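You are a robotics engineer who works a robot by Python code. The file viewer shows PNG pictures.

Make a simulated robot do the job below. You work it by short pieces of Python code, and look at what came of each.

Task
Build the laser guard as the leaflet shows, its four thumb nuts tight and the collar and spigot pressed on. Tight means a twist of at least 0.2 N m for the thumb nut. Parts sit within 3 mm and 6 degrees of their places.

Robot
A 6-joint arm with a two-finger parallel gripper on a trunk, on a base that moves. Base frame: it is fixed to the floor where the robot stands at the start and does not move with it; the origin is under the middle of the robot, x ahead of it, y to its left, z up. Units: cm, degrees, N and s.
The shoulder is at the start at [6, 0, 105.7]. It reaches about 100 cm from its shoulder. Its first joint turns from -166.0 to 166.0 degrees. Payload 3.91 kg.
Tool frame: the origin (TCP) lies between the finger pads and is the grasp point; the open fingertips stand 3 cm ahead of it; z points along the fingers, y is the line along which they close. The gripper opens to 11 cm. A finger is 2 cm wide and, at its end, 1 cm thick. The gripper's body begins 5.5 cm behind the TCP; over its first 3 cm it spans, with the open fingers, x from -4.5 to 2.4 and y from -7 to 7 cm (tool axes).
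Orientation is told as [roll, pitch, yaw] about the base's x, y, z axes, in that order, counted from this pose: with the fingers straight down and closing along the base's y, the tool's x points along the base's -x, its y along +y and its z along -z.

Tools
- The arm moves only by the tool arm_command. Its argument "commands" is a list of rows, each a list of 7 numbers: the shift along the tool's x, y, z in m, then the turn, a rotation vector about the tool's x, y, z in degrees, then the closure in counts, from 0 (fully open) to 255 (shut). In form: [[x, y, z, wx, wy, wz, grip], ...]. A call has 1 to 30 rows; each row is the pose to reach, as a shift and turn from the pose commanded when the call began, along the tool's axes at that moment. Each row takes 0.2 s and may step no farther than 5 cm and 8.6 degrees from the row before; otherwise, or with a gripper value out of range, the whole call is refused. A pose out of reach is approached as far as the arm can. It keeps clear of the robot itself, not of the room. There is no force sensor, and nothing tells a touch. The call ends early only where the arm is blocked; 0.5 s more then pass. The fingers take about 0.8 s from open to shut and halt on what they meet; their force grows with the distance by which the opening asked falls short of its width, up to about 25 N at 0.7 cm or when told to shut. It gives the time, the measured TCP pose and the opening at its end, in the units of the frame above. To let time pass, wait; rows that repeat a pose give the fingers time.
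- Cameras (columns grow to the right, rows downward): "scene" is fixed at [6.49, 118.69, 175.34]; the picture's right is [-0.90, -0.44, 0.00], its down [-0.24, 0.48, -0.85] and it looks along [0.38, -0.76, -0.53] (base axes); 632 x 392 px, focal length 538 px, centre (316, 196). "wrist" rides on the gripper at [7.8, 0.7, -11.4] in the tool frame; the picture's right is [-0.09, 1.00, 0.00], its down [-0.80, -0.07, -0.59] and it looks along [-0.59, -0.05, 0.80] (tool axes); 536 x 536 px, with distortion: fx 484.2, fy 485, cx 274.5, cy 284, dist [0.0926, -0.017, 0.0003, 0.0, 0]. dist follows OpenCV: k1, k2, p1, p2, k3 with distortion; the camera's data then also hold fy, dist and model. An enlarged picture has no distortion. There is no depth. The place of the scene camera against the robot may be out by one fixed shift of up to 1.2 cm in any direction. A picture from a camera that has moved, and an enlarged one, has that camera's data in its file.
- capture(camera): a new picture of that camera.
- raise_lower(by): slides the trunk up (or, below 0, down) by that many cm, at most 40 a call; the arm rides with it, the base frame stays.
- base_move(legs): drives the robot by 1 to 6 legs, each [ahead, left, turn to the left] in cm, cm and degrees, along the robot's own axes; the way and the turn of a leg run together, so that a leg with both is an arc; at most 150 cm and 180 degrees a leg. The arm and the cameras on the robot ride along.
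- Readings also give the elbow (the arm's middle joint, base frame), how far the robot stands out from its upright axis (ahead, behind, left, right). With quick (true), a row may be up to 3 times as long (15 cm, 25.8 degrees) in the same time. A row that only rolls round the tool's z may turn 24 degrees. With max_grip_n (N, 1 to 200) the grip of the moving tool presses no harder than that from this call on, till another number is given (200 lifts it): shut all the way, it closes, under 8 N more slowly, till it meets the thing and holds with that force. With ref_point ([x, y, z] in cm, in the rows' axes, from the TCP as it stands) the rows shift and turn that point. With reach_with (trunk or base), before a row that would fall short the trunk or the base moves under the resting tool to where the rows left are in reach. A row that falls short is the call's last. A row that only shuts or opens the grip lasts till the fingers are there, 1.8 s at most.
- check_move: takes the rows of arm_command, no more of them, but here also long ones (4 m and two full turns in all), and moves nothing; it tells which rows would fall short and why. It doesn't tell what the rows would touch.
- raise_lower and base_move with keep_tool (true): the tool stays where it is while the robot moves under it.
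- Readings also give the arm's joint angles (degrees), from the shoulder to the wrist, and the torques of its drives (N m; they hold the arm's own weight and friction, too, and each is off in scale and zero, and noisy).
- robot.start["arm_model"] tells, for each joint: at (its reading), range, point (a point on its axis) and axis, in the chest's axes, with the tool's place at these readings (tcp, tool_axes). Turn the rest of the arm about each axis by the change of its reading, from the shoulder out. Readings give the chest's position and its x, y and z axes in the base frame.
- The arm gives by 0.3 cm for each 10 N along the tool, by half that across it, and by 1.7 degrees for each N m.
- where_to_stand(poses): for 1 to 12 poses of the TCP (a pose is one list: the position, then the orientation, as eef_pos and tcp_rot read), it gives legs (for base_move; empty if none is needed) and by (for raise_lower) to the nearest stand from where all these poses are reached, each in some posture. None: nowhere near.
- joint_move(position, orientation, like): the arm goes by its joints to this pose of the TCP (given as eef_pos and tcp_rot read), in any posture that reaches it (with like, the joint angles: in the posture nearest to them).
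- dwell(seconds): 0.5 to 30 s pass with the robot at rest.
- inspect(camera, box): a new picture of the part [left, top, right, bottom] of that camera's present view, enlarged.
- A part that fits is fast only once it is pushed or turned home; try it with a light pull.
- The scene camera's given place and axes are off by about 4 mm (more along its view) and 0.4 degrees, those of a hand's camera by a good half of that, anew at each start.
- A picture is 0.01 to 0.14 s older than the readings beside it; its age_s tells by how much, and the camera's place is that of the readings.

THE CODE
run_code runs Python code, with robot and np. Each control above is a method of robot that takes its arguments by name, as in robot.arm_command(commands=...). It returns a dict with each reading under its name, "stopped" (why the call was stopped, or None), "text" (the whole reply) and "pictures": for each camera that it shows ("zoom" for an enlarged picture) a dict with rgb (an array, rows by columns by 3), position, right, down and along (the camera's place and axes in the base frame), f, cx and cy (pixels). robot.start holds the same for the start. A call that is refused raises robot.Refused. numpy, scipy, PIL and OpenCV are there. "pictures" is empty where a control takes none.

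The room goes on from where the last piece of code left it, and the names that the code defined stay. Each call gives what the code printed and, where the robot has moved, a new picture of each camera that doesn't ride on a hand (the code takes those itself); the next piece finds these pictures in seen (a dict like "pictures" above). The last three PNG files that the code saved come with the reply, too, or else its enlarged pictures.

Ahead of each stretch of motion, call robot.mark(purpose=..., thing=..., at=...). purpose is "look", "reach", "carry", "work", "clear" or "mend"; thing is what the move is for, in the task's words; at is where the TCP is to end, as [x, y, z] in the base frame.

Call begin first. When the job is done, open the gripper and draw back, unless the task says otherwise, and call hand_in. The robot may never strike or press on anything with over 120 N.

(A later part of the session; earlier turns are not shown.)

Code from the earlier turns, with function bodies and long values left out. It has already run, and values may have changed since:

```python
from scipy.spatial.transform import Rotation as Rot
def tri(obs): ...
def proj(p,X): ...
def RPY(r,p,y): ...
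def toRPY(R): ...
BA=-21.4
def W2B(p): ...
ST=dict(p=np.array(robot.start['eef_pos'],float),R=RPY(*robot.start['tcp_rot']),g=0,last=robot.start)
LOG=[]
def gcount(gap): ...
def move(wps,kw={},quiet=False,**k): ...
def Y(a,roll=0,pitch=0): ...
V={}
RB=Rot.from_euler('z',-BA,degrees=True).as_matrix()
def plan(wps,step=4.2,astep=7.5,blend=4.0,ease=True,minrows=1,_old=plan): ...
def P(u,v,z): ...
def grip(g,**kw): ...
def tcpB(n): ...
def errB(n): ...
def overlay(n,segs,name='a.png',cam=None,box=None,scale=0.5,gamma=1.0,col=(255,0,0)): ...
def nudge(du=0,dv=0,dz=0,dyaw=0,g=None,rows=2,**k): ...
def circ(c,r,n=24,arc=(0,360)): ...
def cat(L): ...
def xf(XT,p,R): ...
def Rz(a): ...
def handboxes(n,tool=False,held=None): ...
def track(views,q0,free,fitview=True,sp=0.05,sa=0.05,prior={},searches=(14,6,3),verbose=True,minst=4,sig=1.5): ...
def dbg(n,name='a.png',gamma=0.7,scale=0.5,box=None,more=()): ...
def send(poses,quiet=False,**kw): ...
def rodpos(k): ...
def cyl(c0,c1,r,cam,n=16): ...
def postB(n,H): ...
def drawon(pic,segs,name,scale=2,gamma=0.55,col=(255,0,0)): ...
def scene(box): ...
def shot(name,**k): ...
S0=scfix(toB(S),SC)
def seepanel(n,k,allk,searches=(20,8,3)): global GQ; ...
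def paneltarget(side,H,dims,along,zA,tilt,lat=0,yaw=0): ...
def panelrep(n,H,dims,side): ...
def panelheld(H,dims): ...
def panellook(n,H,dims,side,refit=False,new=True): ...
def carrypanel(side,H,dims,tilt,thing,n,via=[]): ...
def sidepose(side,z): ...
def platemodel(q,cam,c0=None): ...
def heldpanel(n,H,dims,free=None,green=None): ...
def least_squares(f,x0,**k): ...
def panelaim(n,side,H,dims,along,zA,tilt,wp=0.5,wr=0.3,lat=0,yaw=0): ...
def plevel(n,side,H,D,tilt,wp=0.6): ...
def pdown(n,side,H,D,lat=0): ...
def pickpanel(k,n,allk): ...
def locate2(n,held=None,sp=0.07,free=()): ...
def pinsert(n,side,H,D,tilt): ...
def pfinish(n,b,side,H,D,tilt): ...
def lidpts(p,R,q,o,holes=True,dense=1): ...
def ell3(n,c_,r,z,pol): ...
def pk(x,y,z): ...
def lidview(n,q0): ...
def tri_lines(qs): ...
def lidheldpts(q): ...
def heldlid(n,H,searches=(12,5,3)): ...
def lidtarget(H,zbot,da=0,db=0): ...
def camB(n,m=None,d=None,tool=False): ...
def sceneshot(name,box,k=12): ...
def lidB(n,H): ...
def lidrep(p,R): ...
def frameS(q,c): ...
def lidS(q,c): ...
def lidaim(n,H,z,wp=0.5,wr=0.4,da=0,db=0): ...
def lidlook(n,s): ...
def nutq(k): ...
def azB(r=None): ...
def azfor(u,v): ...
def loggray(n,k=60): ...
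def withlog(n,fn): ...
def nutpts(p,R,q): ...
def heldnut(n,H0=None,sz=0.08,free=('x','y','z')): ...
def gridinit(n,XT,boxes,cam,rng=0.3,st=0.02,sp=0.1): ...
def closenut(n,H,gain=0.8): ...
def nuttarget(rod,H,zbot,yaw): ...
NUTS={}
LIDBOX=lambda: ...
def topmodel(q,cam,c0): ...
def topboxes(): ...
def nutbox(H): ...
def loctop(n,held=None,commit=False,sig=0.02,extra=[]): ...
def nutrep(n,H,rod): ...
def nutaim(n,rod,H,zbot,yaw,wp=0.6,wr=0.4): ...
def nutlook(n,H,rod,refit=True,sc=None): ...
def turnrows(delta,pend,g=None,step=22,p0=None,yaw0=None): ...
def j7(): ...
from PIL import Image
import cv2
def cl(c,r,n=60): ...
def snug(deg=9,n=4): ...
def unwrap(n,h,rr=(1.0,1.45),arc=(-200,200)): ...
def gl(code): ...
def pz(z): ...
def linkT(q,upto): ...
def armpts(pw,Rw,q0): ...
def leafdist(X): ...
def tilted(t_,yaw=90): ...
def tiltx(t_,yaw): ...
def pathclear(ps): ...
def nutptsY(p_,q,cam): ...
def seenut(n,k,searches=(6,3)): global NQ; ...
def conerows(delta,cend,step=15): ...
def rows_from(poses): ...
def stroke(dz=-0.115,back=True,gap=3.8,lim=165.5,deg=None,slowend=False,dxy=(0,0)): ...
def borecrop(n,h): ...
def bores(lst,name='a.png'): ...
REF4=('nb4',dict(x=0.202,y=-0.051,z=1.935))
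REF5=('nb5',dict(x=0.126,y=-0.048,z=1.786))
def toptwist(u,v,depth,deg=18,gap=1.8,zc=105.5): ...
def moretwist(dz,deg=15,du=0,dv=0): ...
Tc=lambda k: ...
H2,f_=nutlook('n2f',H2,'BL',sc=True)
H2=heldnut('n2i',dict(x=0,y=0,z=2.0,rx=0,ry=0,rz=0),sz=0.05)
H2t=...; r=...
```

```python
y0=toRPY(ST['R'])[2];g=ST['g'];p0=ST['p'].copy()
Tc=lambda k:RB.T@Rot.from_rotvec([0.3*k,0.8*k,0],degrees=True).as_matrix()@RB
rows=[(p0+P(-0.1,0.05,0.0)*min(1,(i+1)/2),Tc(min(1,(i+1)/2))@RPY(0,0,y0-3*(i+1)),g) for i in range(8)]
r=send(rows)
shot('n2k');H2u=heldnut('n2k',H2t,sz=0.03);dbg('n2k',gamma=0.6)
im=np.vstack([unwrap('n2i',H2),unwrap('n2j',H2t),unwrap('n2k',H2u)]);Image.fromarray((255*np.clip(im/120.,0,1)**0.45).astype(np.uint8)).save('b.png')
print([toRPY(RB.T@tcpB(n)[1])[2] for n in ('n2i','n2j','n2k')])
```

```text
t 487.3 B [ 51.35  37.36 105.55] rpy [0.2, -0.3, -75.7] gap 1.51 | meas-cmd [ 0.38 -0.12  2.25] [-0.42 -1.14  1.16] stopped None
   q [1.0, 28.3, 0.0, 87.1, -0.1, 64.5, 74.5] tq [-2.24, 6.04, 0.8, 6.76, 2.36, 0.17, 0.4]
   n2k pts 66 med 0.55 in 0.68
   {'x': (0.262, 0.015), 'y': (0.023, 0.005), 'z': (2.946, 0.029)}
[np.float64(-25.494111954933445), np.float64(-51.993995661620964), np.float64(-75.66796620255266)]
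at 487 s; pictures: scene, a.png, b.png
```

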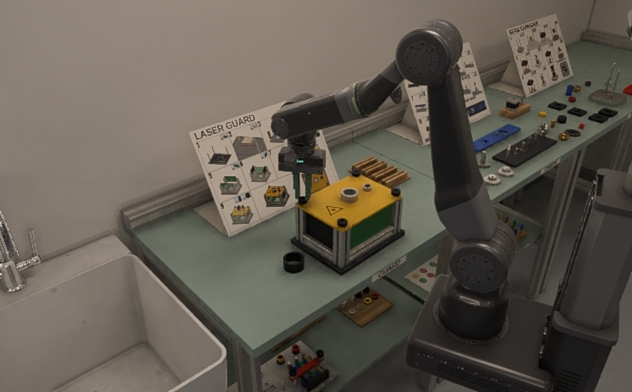

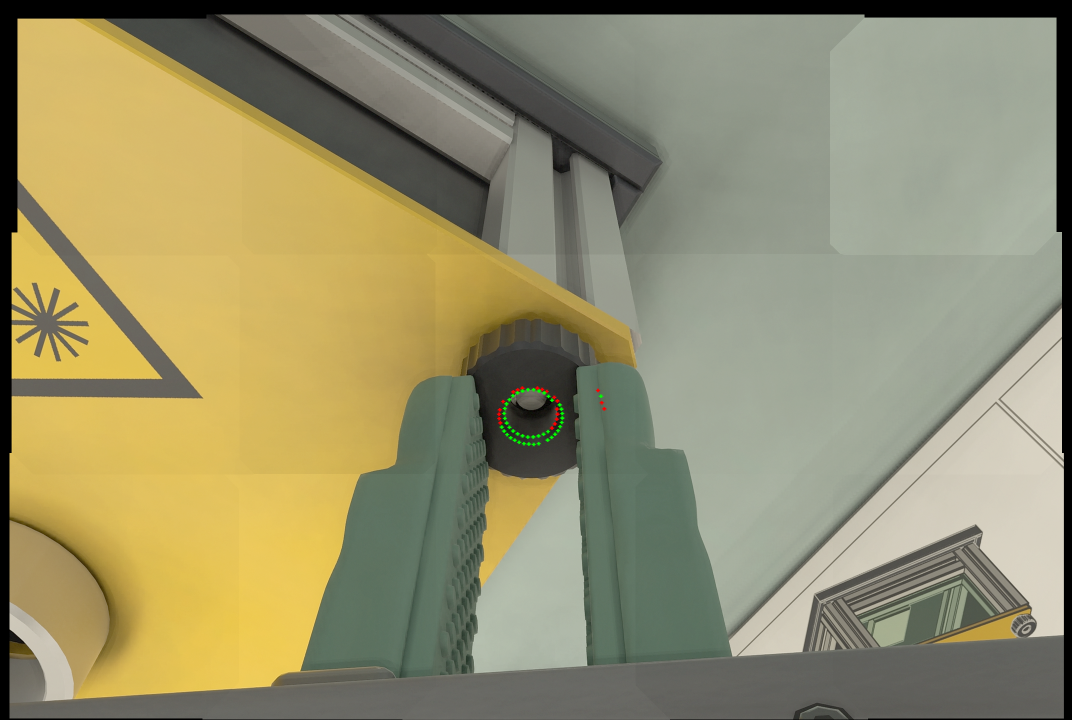

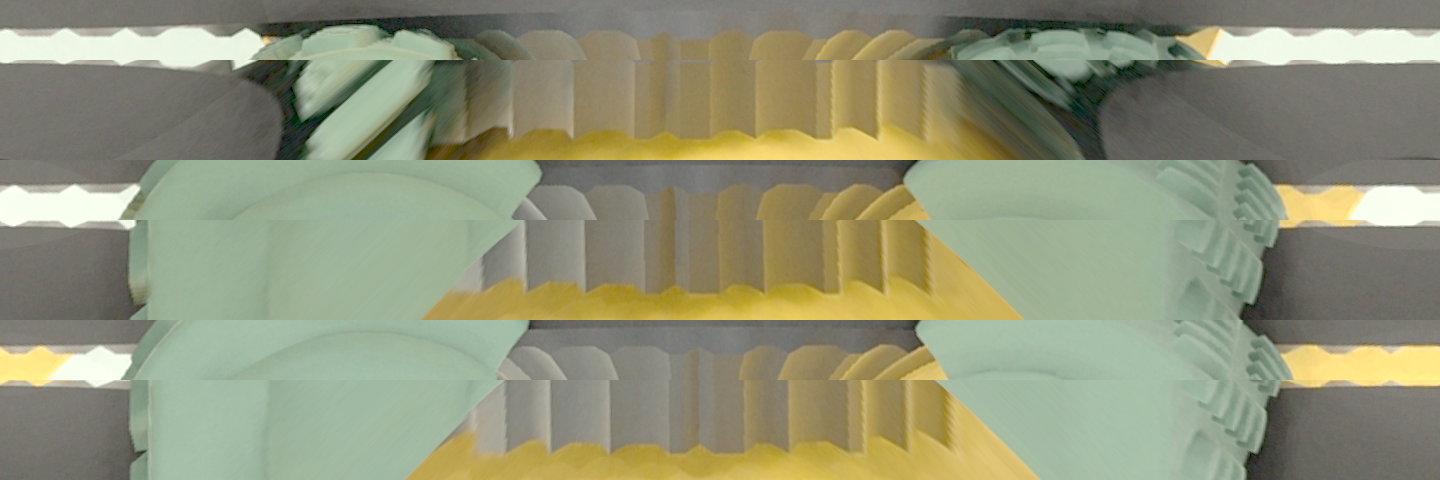

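```python
NUTS['BL']=1
T=np.array([[l['r']['time'],l['g'],l['r']['joint torques'][6],abs(l['r']['tcp_rot'][0])+abs(l['r']['tcp_rot'][1]),l['r']['finger_gap']] for l in LOG])
op=(T[:,1]<250)&(T[:,3]<1.5)&(T[:,4]>2.6)
for a,b_ in ((0,120),(120,240),(240,360),(360,500)):
    s=op&(T[:,0]>=a)&(T[:,0]<b_);print(a,s.sum(),T[s,2].mean().round(3),T[s,2].std().round(3))
q7=np.array([l['r']['joint angles'][6] for l in LOG]);dq=np.r_[0,np.diff(q7)]
for nm,s in (('after +',op&(dq>3)),('after -',op&(dq<-3)),('still',op&(abs(dq)<=3))): print(nm,s.sum(),T[s,2].mean().round(3),T[s,2].std().round(3))
```

```text
0 26 0.049 0.027
120 12 0.062 0.035
240 17 0.064 0.029
360 24 0.049 0.032
after + 8 0.032 0.024
after - 27 0.073 0.024
still 44 0.047 0.03
at 487 s; pictures: none, as the robot has not moved
```

```python
EOFF=np.array([0.2,-0.06])
def round_to(rod,yaw,n):
    t=rodpos(rod);b=RB@ST['p'];yb=toRPY(ST['R'])[2]-BA;u,v=t[:2]-EOFF
    robot.mark(purpose='reach',thing='thumb nut',at=P(t[0],t[1],105.5).tolist())
    wps=[(P(b[0]+0.1,b[1],107.6),Y(yb),gcount(1.5)),(P(u,v,107.6),Y(yaw),None),(P(u,v,106.05),None,None)]
    r=move(wps,blend=1.5,step=3.6,astep=8);shot(n);h=heldnut(n,dict(x=0,y=0,z=3.45,rx=0,ry=0,rz=0),sz=0.05)
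    return h
def round_twist(rod,n,h,depth,deg=33):
    t=rodpos(rod);robot.mark(purpose='work',thing='thumb nut',at=P(t[0],t[1],105.5).tolist())
    off=tcpB(n)[1]@[h['x']-0.05,h['y'],0];b=RB@ST['p']+off*0.9;y0=toRPY(ST['R'])[2];g=ST['g']
    a=np.radians(azfor(t[0],t[1]));ax=np.array([-np.sin(a),np.cos(a),0]);rad=np.array([np.cos(a),np.sin(a),0])
    def pose(k,z,yw): return (RB.T@(np.array([b[0],b[1],z])-0.12*k*rad),RB.T@Rot.from_rotvec(ax*0.8*k,degrees=True).as_matrix()@RB@RPY(0,0,yw),g)
    rows=[pose(0,105.6,y0)]+[pose(k,105.5-depth*k,y0) for k in (0.25,0.65,1.0)]+[pose(1,105.5-depth,y0-3*(i+1)) for i in range(int(deg/3))]
    r=send(rows);shot(n+'t');h2=heldnut(n+'t',dict(x=0.1,y=0,z=2.95,rx=0,ry=0,rz=0),sz=0.03);dbg(n+'t',gamma=0.6)
    im=np.vstack([unwrap(n,h),unwrap(n+'t',h2)]);Image.fromarray((255*np.clip(im/120.,0,1)**0.45).astype(np.uint8)).save('b.png')
    print([toRPY(RB.T@tcpB(k)[1])[2] for k in (n,n+'t')]);return r
h=round_to('FL',-15,'rFL');dbg('rFL',gamma=0.6);print(errB('rFL')[0])
```

```text
t 489.3 B [ 36.97  37.11 106.4 ] rpy [0.0, 0.0, -36.6] gap 1.57 | meas-cmd [-0.09 -0.13  0.35] [ 0.   0.  -0.2] stopped None
   q [-7.5, 10.8, 0.0, 108.6, -0.1, 60.6, 43.9] tq [-0.69, -4.59, 0.72, -5.45, -0.62, -0.01, 0.01]
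   rFL pts 53 med 0.72 in 0.68
   {'x': (-0.027, 0.025), 'y': (-0.0, 0.006), 'z': (3.471, 0.048)}
[-0.1682184  -0.05422982  0.32186049]
at 489 s; pictures: scene, a.png
```

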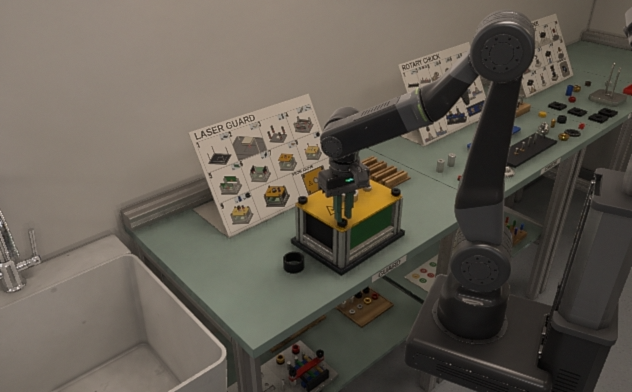

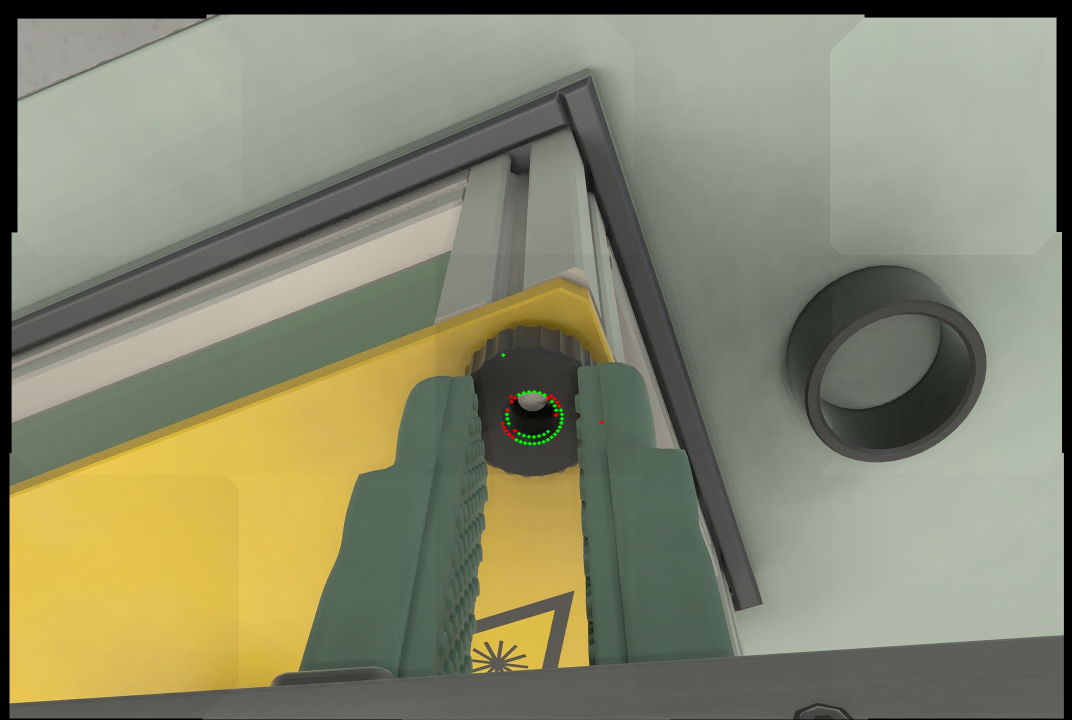

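```python
h=heldnut('rFL',dict(x=-0.2,y=0,z=tcpB('rFL')[0][2]-102.5,rx=0,ry=0,rz=0),sz=0.02)
hreal=dict(h)
def round_twist(rod,n,h,uv,depth,deg=33):
    t=rodpos(rod);robot.mark(purpose='work',thing='thumb nut',at=P(t[0],t[1],105.5).tolist())
    b=np.array(uv,float);y0=toRPY(ST['R'])[2];g=ST['g']
    a=np.radians(azfor(t[0],t[1]));ax=np.array([-np.sin(a),np.cos(a),0]);rad=np.array([np.cos(a),np.sin(a),0])
    def pose(k,z,yw): return (RB.T@(np.array([b[0],b[1],z])-0.15*k*rad),RB.T@Rot.from_rotvec(ax*0.8*k,degrees=True).as_matrix()@RB@RPY(0,0,yw),g)
    rows=[pose(0,105.6,y0)]+[pose(k,105.5-depth*k,y0) for k in (0.25,0.65,1.0)]+[pose(1,105.5-depth,y0-3*(i+1)) for i in range(int(deg/3))]
    r=send(rows);shot(n+'t');h2=heldnut(n+'t',dict(x=0.1,y=0,z=2.95,rx=0,ry=0,rz=0),sz=0.03);dbg(n+'t',gamma=0.6)
    im=np.vstack([unwrap(n,h),unwrap(n+'t',h2)]);Image.fromarray((255*np.clip(im/120.,0,1)**0.45).astype(np.uint8)).save('b.png')
    print([toRPY(RB.T@tcpB(k)[1])[2] for k in (n,n+'t')]);return r
r=round_twist('FL','rFL',h,(37.1,37.28),1.98)
```

```text
rFL pts 68 med 0.44 in 0.79
   {'x': (-0.239, 0.011), 'y': (-0.015, 0.005), 'z': (3.87, 0.019)}
t 492.7 B [ 37.25  37.14 105.57] rpy [-0.1, -0.5, -68.3] gap 1.52 | meas-cmd [ 0.28 -0.07  2.05] [-0.06 -0.97  1.1 ] stopped None
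   q [-7.5, 12.3, 0.0, 108.7, -0.6, 59.1, 76.0] tq [-2.39, 6.35, 0.63, 7.35, 2.65, 0.57, 0.32]
   rFLt pts 71 med 0.77 in 0.79
   {'x': (0.127, 0.016), 'y': (-0.036, 0.007), 'z': (2.956, 0.029)}
[np.float64(-36.600537103596515), np.float64(-68.39182447783563)]
at 493 s; pictures: scene, a.png, b.png
```

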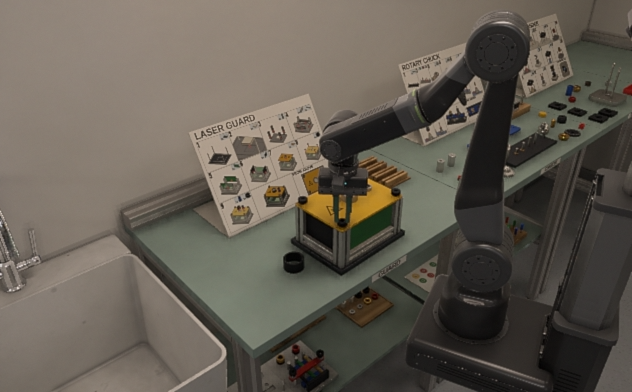

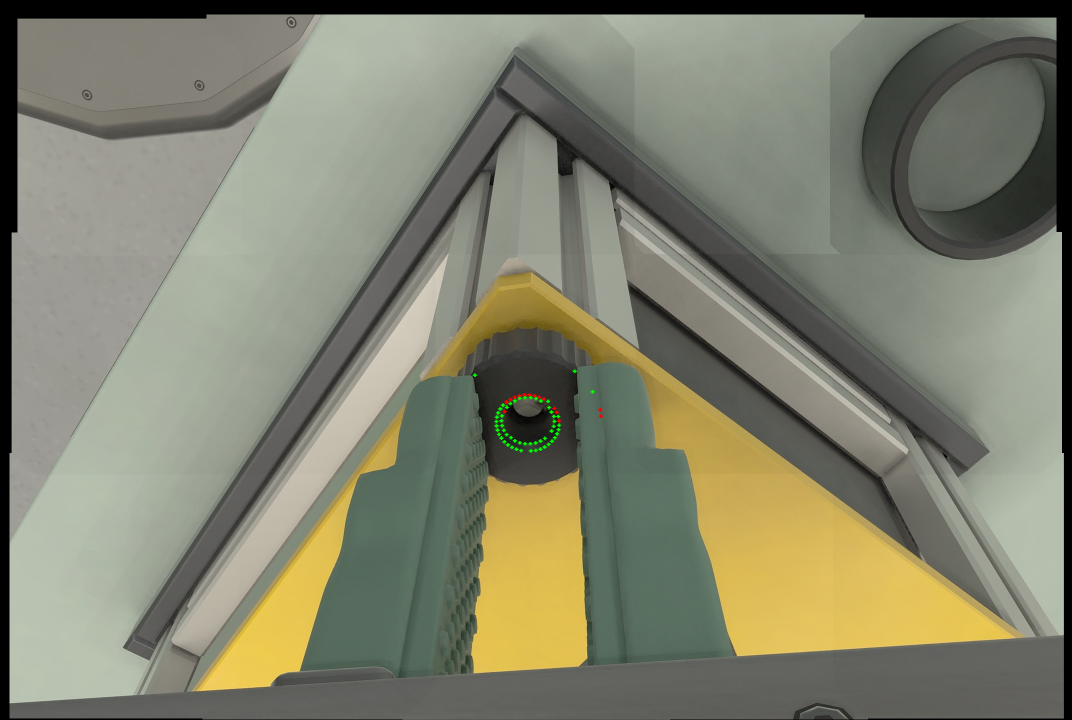

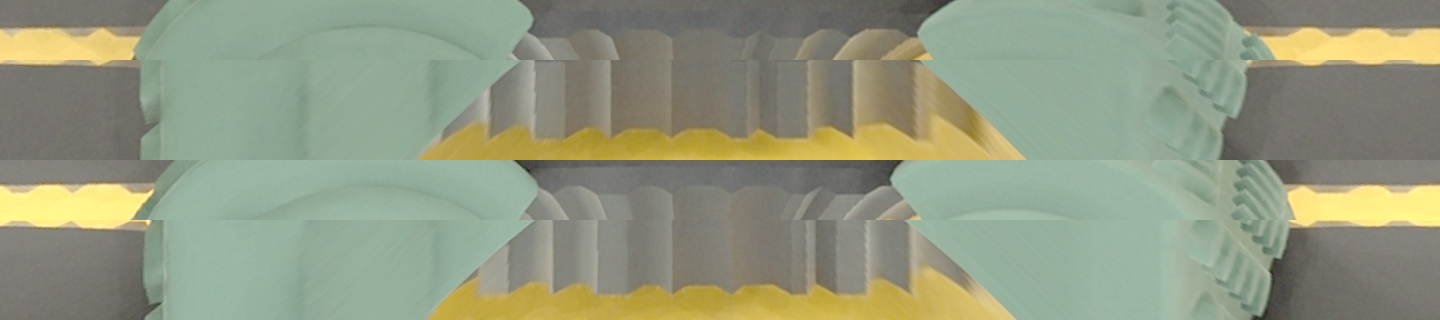

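```python
def round_to(rod,yaw,n):
    t=rodpos(rod);b=RB@ST['p'];yb=toRPY(ST['R'])[2]-BA;u,v=t[:2]-EOFF
    robot.mark(purpose='reach',thing='thumb nut',at=P(t[0],t[1],105.5).tolist())
    wps=[(P(b[0]+0.1,b[1],107.6),Y(yb),gcount(1.5)),(P(u,v,107.6),Y(yaw),None),(P(u,v,106.0),None,None)]
    r=move(wps,blend=1.5,step=3.6,astep=8);shot(n);h=heldnut(n,dict(x=0,y=0,z=tcpB(n)[0][2]-102.5,rx=0,ry=0,rz=0),sz=0.02);dbg(n,gamma=0.6)
    print('nut at',np.round(postB(n,h)[0],2),'rod',np.round(t,2),'err',np.round(errB(n)[0],2));return h
h=round_to('FR',-45,'rFR')
```

```text
t 495.6 B [ 37.39  17.18 105.88] rpy [0.1, 0.0, -66.6] gap 1.57 | meas-cmd [ 0.02 -0.06 -0.12] [ 0.07 -0.07 -0.2 ] stopped None
   q [28.0, 12.1, 0.0, 108.2, -0.1, 59.7, 38.4] tq [-1.19, -5.47, 0.59, -6.04, -0.71, 0.1, 0.08]
   rFR pts 80 med 0.48 in 0.82
   {'x': (-0.142, 0.011), 'y': (0.178, 0.005), 'z': (3.326, 0.02)}
nut at [ 37.56  17.13 102.5 ] rod [ 37.57  17.18 101.63] err [-0.03 -0.13 -0.17]
at 496 s; pictures: scene, a.png
```

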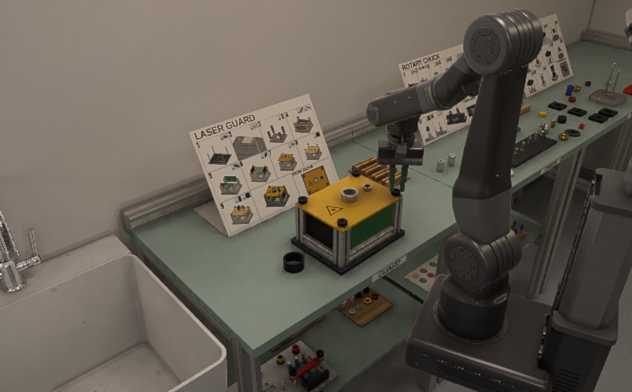

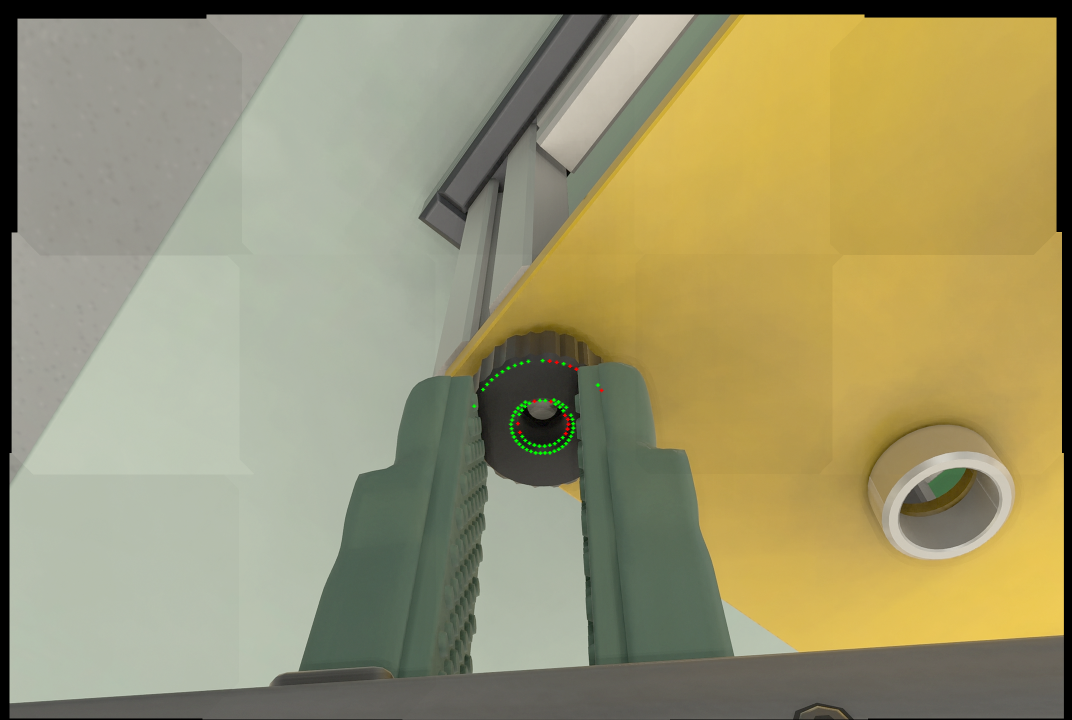

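```python
r=round_twist('FR','rFR',h,(37.42,17.26),1.95)
```

```text
t 498.8 B [ 37.36  17.33 105.48] rpy [0.2, 0.1, -98.0] gap 1.54 | meas-cmd [0.09 0.05 1.93] [ 0.05 -0.97  1.4 ] stopped None
   q [27.9, 12.8, 0.0, 108.0, 0.2, 59.2, 69.8] tq [0.47, 7.78, 0.57, 5.26, 0.94, -0.76, 0.31]
   rFRt pts 70 med 0.41 in 0.84
   {'x': (-0.151, 0.016), 'y': (0.147, 0.006), 'z': (2.951, 0.029)}
[np.float64(-66.56827327411125), np.float64(-98.05579210127533)]
at 499 s; pictures: scene, a.png, b.png
```

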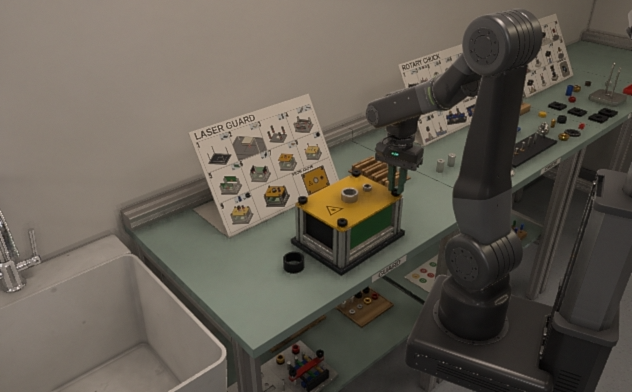

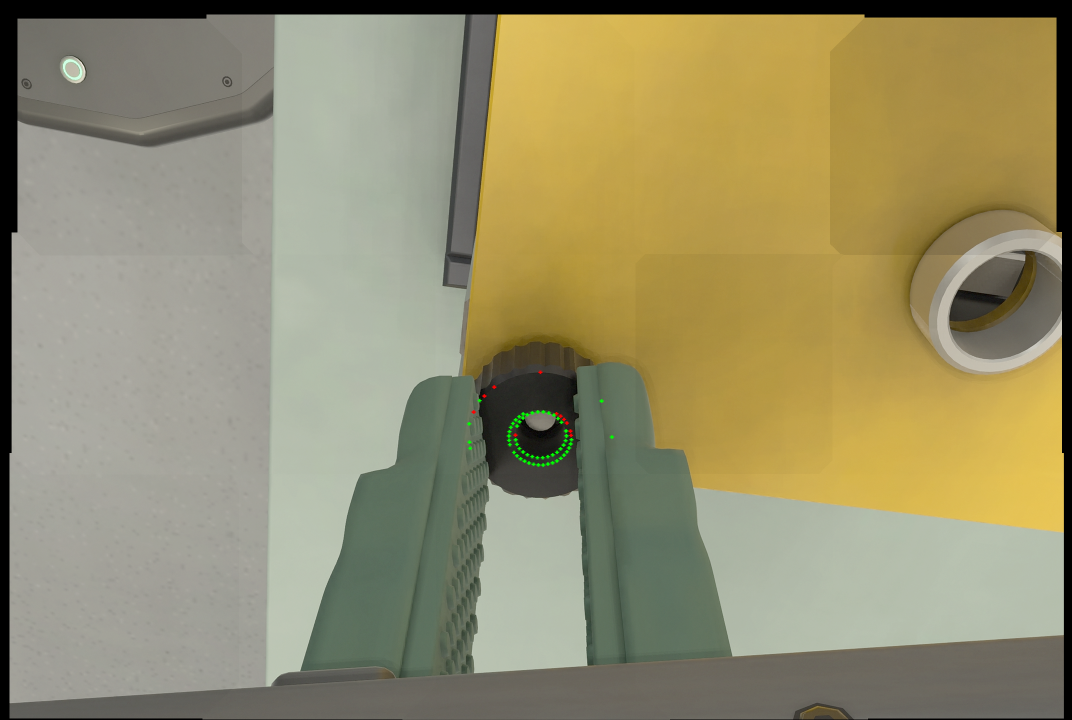

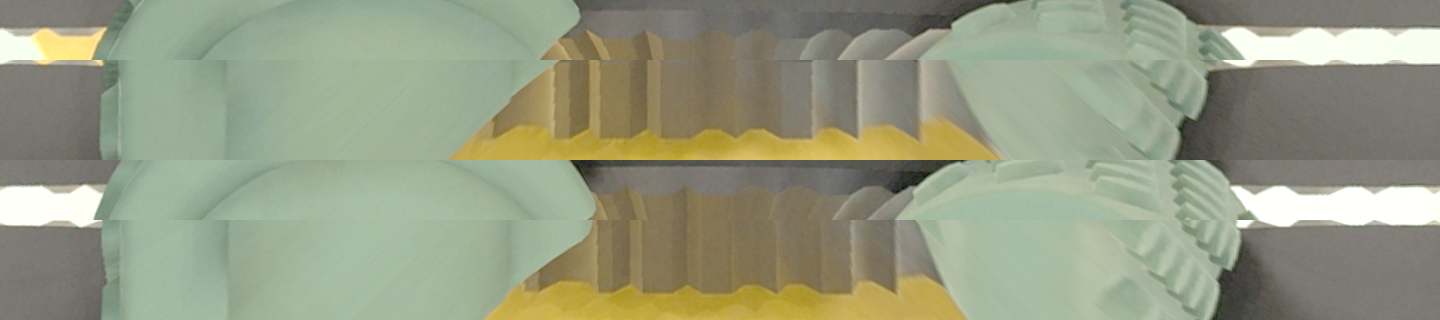

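```python
h=round_to('BR',-45,'rBR')
```

```text
t 500.7 B [ 51.78  17.5  105.93] rpy [0.1, 0.0, -66.2] gap 1.57 | meas-cmd [ 0.41  0.05 -0.07] [ 0.07 -0.07  0.2 ] stopped None
   q [25.6, 28.1, 0.0, 86.4, 0.0, 65.4, 40.4] tq [-1.09, -10.63, 0.51, -5.92, -0.72, 0.01, 0.11]
   rBR pts 71 med 1.23 in 0.48
   {'x': (0.084, 0.011), 'y': (-0.096, 0.006), 'z': (3.448, 0.02)}
nut at [ 51.6   17.46 102.5 ] rod [ 51.57  17.39 101.63] err [ 0.36  0.02 -0.05]
at 501 s; pictures: scene, a.png
```

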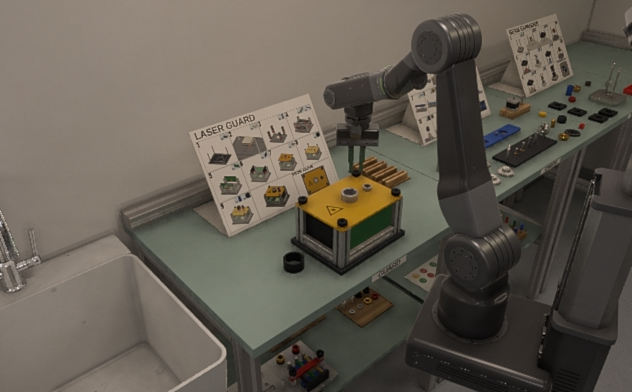

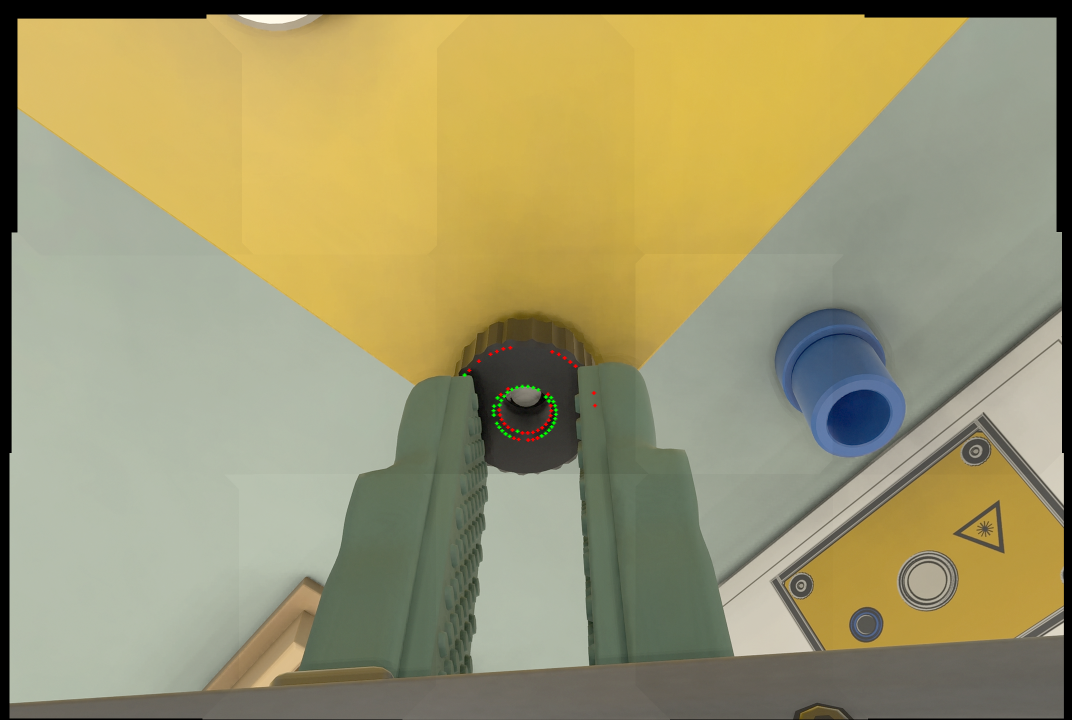

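```python
r=round_twist('BR','rBR',h,(51.38,17.5),2.2,deg=36)
```

```text
t 504.1 B [ 51.67  17.09 105.59] rpy [0.2, -0.3, -101.2] gap 1.45 | meas-cmd [ 0.44 -0.42  2.29] [-0.32 -1.04  1.2 ] stopped None
   q [25.7, 28.8, 0.0, 86.4, -0.3, 64.6, 75.4] tq [-2.04, 7.47, 0.76, 8.74, 2.79, 1.2, 0.32]
   rBRt pts 50 med 0.91 in 0.6
   {'x': (0.388, 0.017), 'y': (-0.084, 0.007), 'z': (2.949, 0.03)}
[np.float64(-66.25708142107966), np.float64(-101.22157366386837)]
at 504 s; pictures: scene, a.png, b.png
```

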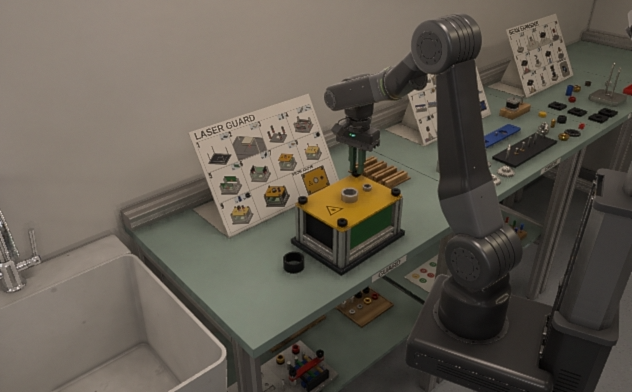

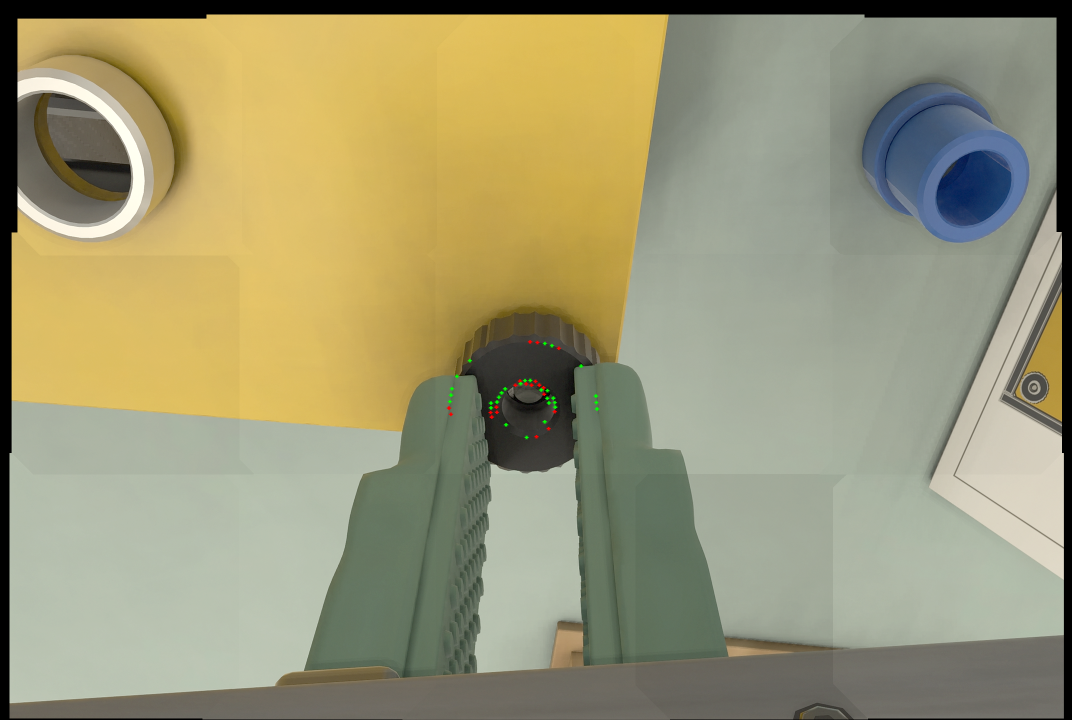

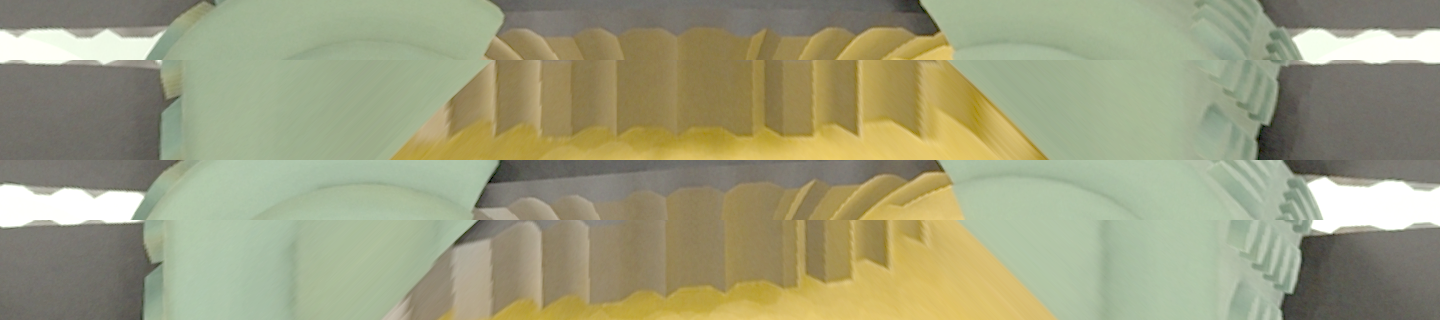

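```python
def T3(obs): return tri([(camB(n),2*a,2*b_) for n,a,b_ in obs])
try:
    print('spigot top',T3([('n2a',855,103),('rBR',859,417),('rBRt',974,188),('nb14',103,230),('nb15',141,337)]))
    print('collar top',T3([('n2c',267,394),('n2d',263,406),('n2f',155,243),('n1j',835,455),('n1k',919,345),('rFL',896,380)]))
except Exception as e: print(e)
```

```text
spigot top (array([62.33561742, 19.1885446 , 92.1973571 ]), [0.139, 0.083, 0.175, 0.039, 0.098])
collar top (array([45.77577426, 45.67206042, 90.39517886]), [0.057, 0.058, 0.233, 0.172, 0.086, 0.128])
at 504 s; pictures: none, as the robot has not moved
```

```python
SQ=dict(u=62.335,v=19.19,zt=92.2,ri=0.97,ro=1.3,zs=89.3,rs=1.62)
CQ=dict(u=45.776,v=45.672,zt=90.4,ri=2.3,ro=2.6)
def ov(n,segs,c_,w=130):
    cam=camB(n);x_,y_=(proj(cam,np.array([c_]))[0]/2).astype(int);x_=int(np.clip(x_,w,1072-w));y_=int(np.clip(y_,w,718-w))
    return overlay(n,segs,name=None,box=[x_-w,y_-w,x_+w,y_+w],scale=1.0,gamma=0.5)
sg=lambda q:[cl([q['u'],q['v'],q['zt']],q['ri']),cl([q['u'],q['v'],q['zt']],q['ro']),cl([q['u'],q['v'],q['zs']],q['rs']),cl([q['u'],q['v'],87.8],q['rs'])]
cg=lambda q:[cl([q['u'],q['v'],q['zt']],q['ri']),cl([q['u'],q['v'],q['zt']],q['ro']),cl([q['u'],q['v'],87.8],q['ro'])]
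a=np.hstack([ov(n,sg(SQ),[SQ['u'],SQ['v'],90.5]) for n in ('n2a','rBR','nb14')]);b_=np.hstack([ov(n,cg(CQ),[CQ['u'],CQ['v'],89.5]) for n in ('n2d','n2f','rFL')])
Image.fromarray(np.vstack([a,b_])).save('a.png')
c=proj(S0,np.array([51,38,96.]))[0]
Zs=scene([222,195,262,232]);drawon(Zs,[],'b.png',gamma=0.6,scale=2)
```

```text
at 504 s; pictures: a.png, b.png
```

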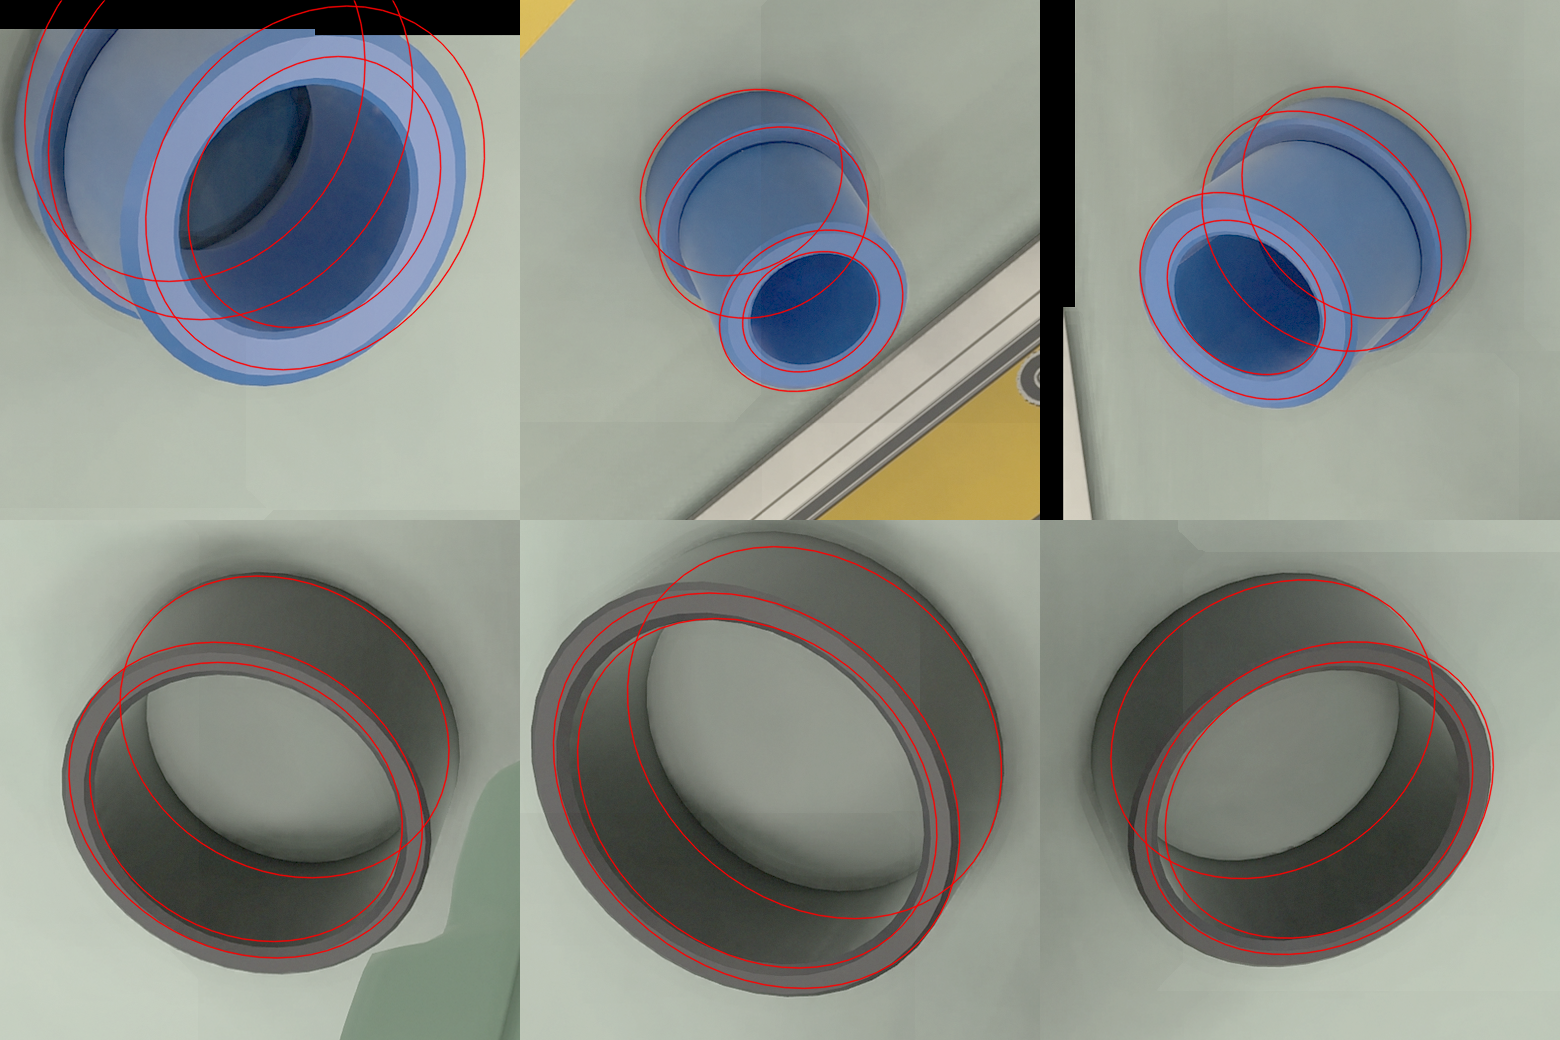

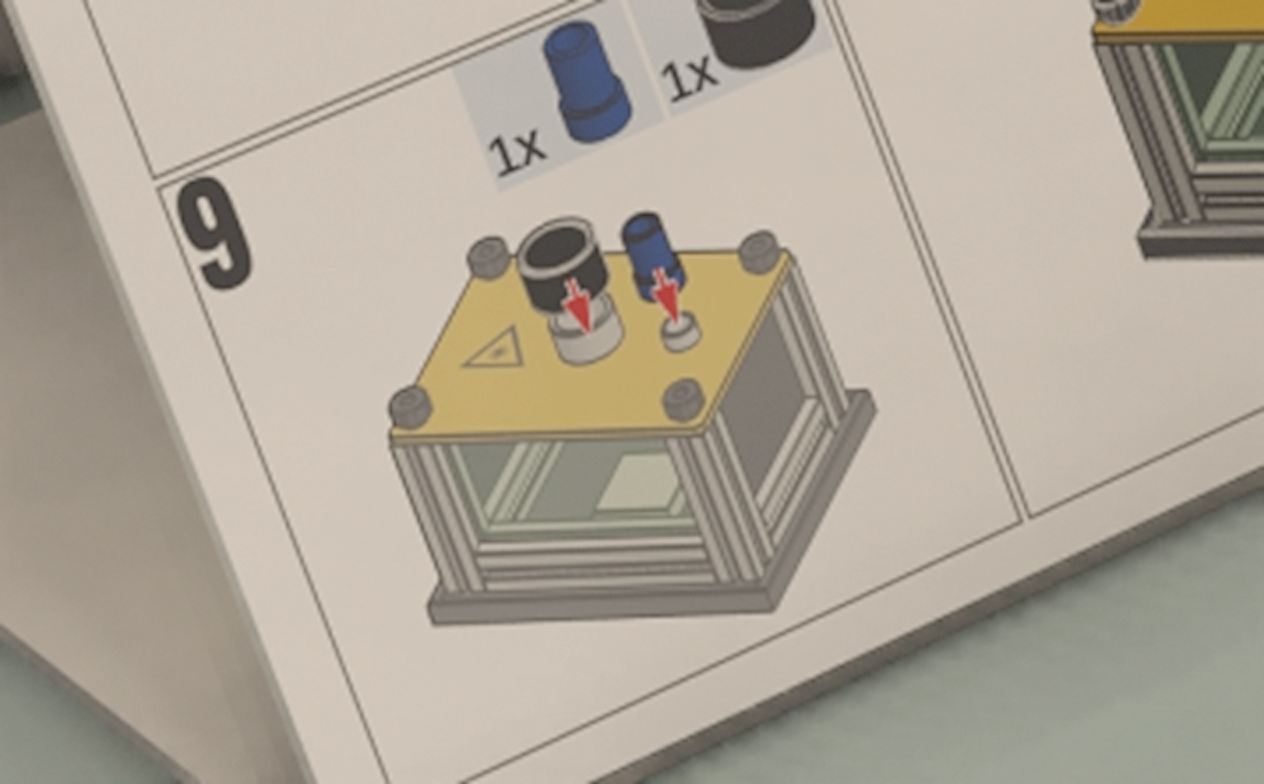

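```python
robot.mark(purpose='clear',thing='thumb nut',at=P(51.5,17.5,107.5).tolist())
b=RB@ST['p'];yb=toRPY(ST['R'])[2]-BA
r=move([(P(b[0]+0.15,b[1],106.6),Y(yb),None)],step=1.3,quiet=True)
robot.mark(purpose='reach',thing='spigot',at=P(62.35,19.15,92.6).tolist())
wps=[(P(53,17.7,107.6),None,gcount(4.6)),(P(61.5,19.1,106),Y(-85),None),(P(62.15,19.2,97.2),None,None)]
ps=plan(wps,blend=3,step=3.6);print([tuple(np.round(RB@p_,1).tolist()) for p_,_,_ in ps])
r=send(ps);shot('spa');print(errB('spa')[0]);overlay('spa',sg(SQ),gamma=0.55)
```

```text
[(53.0, 17.7, 107.4), (56.1, 18.2, 107.0), (59.3, 18.7, 106.4), (61.5, 19.1, 104.2), (61.9, 19.2, 100.9), (62.1, 19.2, 98.3), (62.2, 19.2, 97.2)]
t 507.6 B [62.2  19.16 97.11] rpy [-0.1, -0.1, -106.3] gap 4.66 | meas-cmd [ 0.05 -0.04 -0.09] [-0.11  0.09  0.1 ] stopped None
   q [23.0, 45.8, 0.0, 72.5, -0.2, 61.6, 83.3] tq [-1.54, -15.18, 0.7, -5.68, -0.7, -0.01, 0.05]
[ 0.15472641  0.0066373  -0.03004615]
at 508 s; pictures: scene, a.png
```

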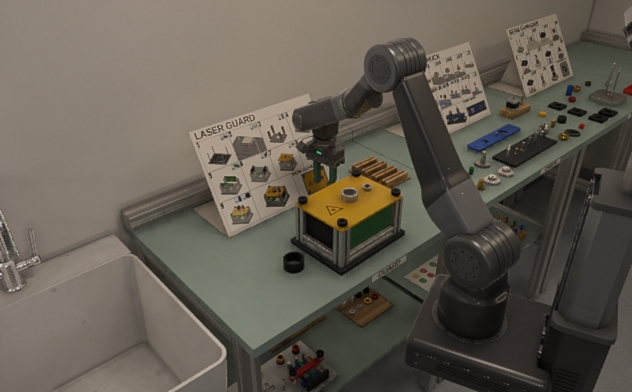

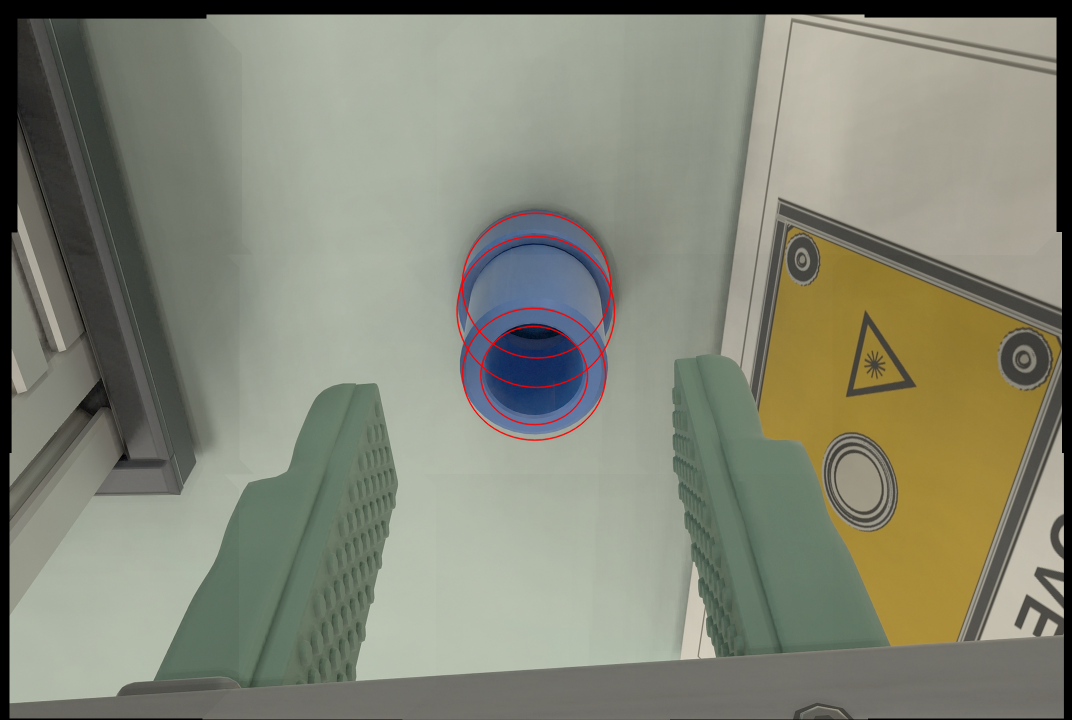

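```python
SQ=dict(u=62.34,v=19.28,h=4.5,ri=0.88,rt=1.21,ro=1.32,hs=1.5,rs=1.6)
def spigpts(p_,R_,q,cam):
    # origin: centre of the foot; z up along the axis
    d=R_.T@(cam['position']-p_);a=np.degrees(np.arctan2(d[1],d[0]));R2=R_@Rz(a)
    parts=[xf(cat([circ([0,0,q['h']-0.08],q['ri'],n=40),circ([0,0,q['h']],q['rt'],n=36,arc=(-100,100)),circ([0,0,q['h']-0.1],q['ro'],n=24,arc=(115,245)),
        circ([0,0,q['hs']],q['ro'],n=24,arc=(-55,55)),circ([0,0,0.08],q['rs'],n=30,arc=(-65,65))]),p_,R2)]
    parts+=[cyl(p_+R_@[0,0,0.2],p_+R_@[0,0,q['hs']-0.2],q['rs'],cam,n=8),cyl(p_+R_@[0,0,q['hs']+0.3],p_+R_@[0,0,q['h']-0.3],q['ro'],cam,n=14)]
    return cat(parts)
cams0={n:camB(n) for n in ('spa','n2a','n2b','rBR','nb14')}
def sv(n): return (lambda q,c:spigpts(np.array([q['u'],q['v'],87.8]),np.eye(3),q,cams0[n]),handboxes(n),False)
for n in cams0:
    V[n].pop('d',None);V[n]['d']=np.r_[gridinit(n,sv(n)[0](SQ,None),handboxes(n),camB(n),rng=0.4,sp=np.array([0.2,0.2,0.08])),0,0,0]
SQ=track({n:sv(n) for n in cams0},SQ,list(SQ),sp=0.08,sa=0.15,searches=(10,5,3),minst=1.2)
def dbgcrop(n,c_,w=130):
    im=overlay(n,[],name=None,scale=1.0,gamma=0.5).copy();m_,e_=V[n]['dbg']
    for (x_,y_),ee in zip(m_,e_): cv2.circle(im,(int(x_),int(y_)),2,(0,255,0) if abs(ee)<1.2 else (255,0,0),-1)
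    x_,y_=proj(camB(n),np.array([c_]))[0].astype(int);x_=int(np.clip(x_,2*w,im.shape[1]-2*w));y_=int(np.clip(y_,2*w,im.shape[0]-2*w));return im[y_-2*w:y_+2*w,x_-2*w:x_+2*w]
Image.fromarray(np.hstack([dbgcrop(n,[SQ['u'],SQ['v'],90.5]) for n in ('spa','n2a','rBR')])).save('a.png')
```

```text
spa pts 190 med 0.46 in 0.84 d [-0.014 -0.004 -0.006 -0.12   0.034 -0.   ] +- [0.039 0.041 0.037]
   n2a pts 135 med 0.38 in 0.9 d [ 0.061 -0.037  0.034 -0.065  0.044  0.017] +- [0.043 0.039 0.037]
   n2b pts 109 med 0.44 in 0.81 d [-0.035 -0.007  0.086  0.003  0.003 -0.015] +- [0.042 0.038 0.031]
   rBR pts 193 med 0.29 in 0.87 d [-0.013  0.042 -0.03   0.015 -0.009  0.029] +- [0.052 0.047 0.053]
   nb14 pts 190 med 0.34 in 0.88 d [ 0.002  0.005 -0.041  0.043  0.055  0.003] +- [0.047 0.051 0.05 ]
   {'u': (62.313, 0.038), 'v': (19.296, 0.038), 'h': (4.445, 0.017), 'ri': (0.896, 0.002), 'rt': (1.23, 0.003), 'ro': (1.332, 0.003), 'hs': (1.507, 0.021), 'rs': (1.592, 0.005)}
at 508 s; pictures: a.png
```

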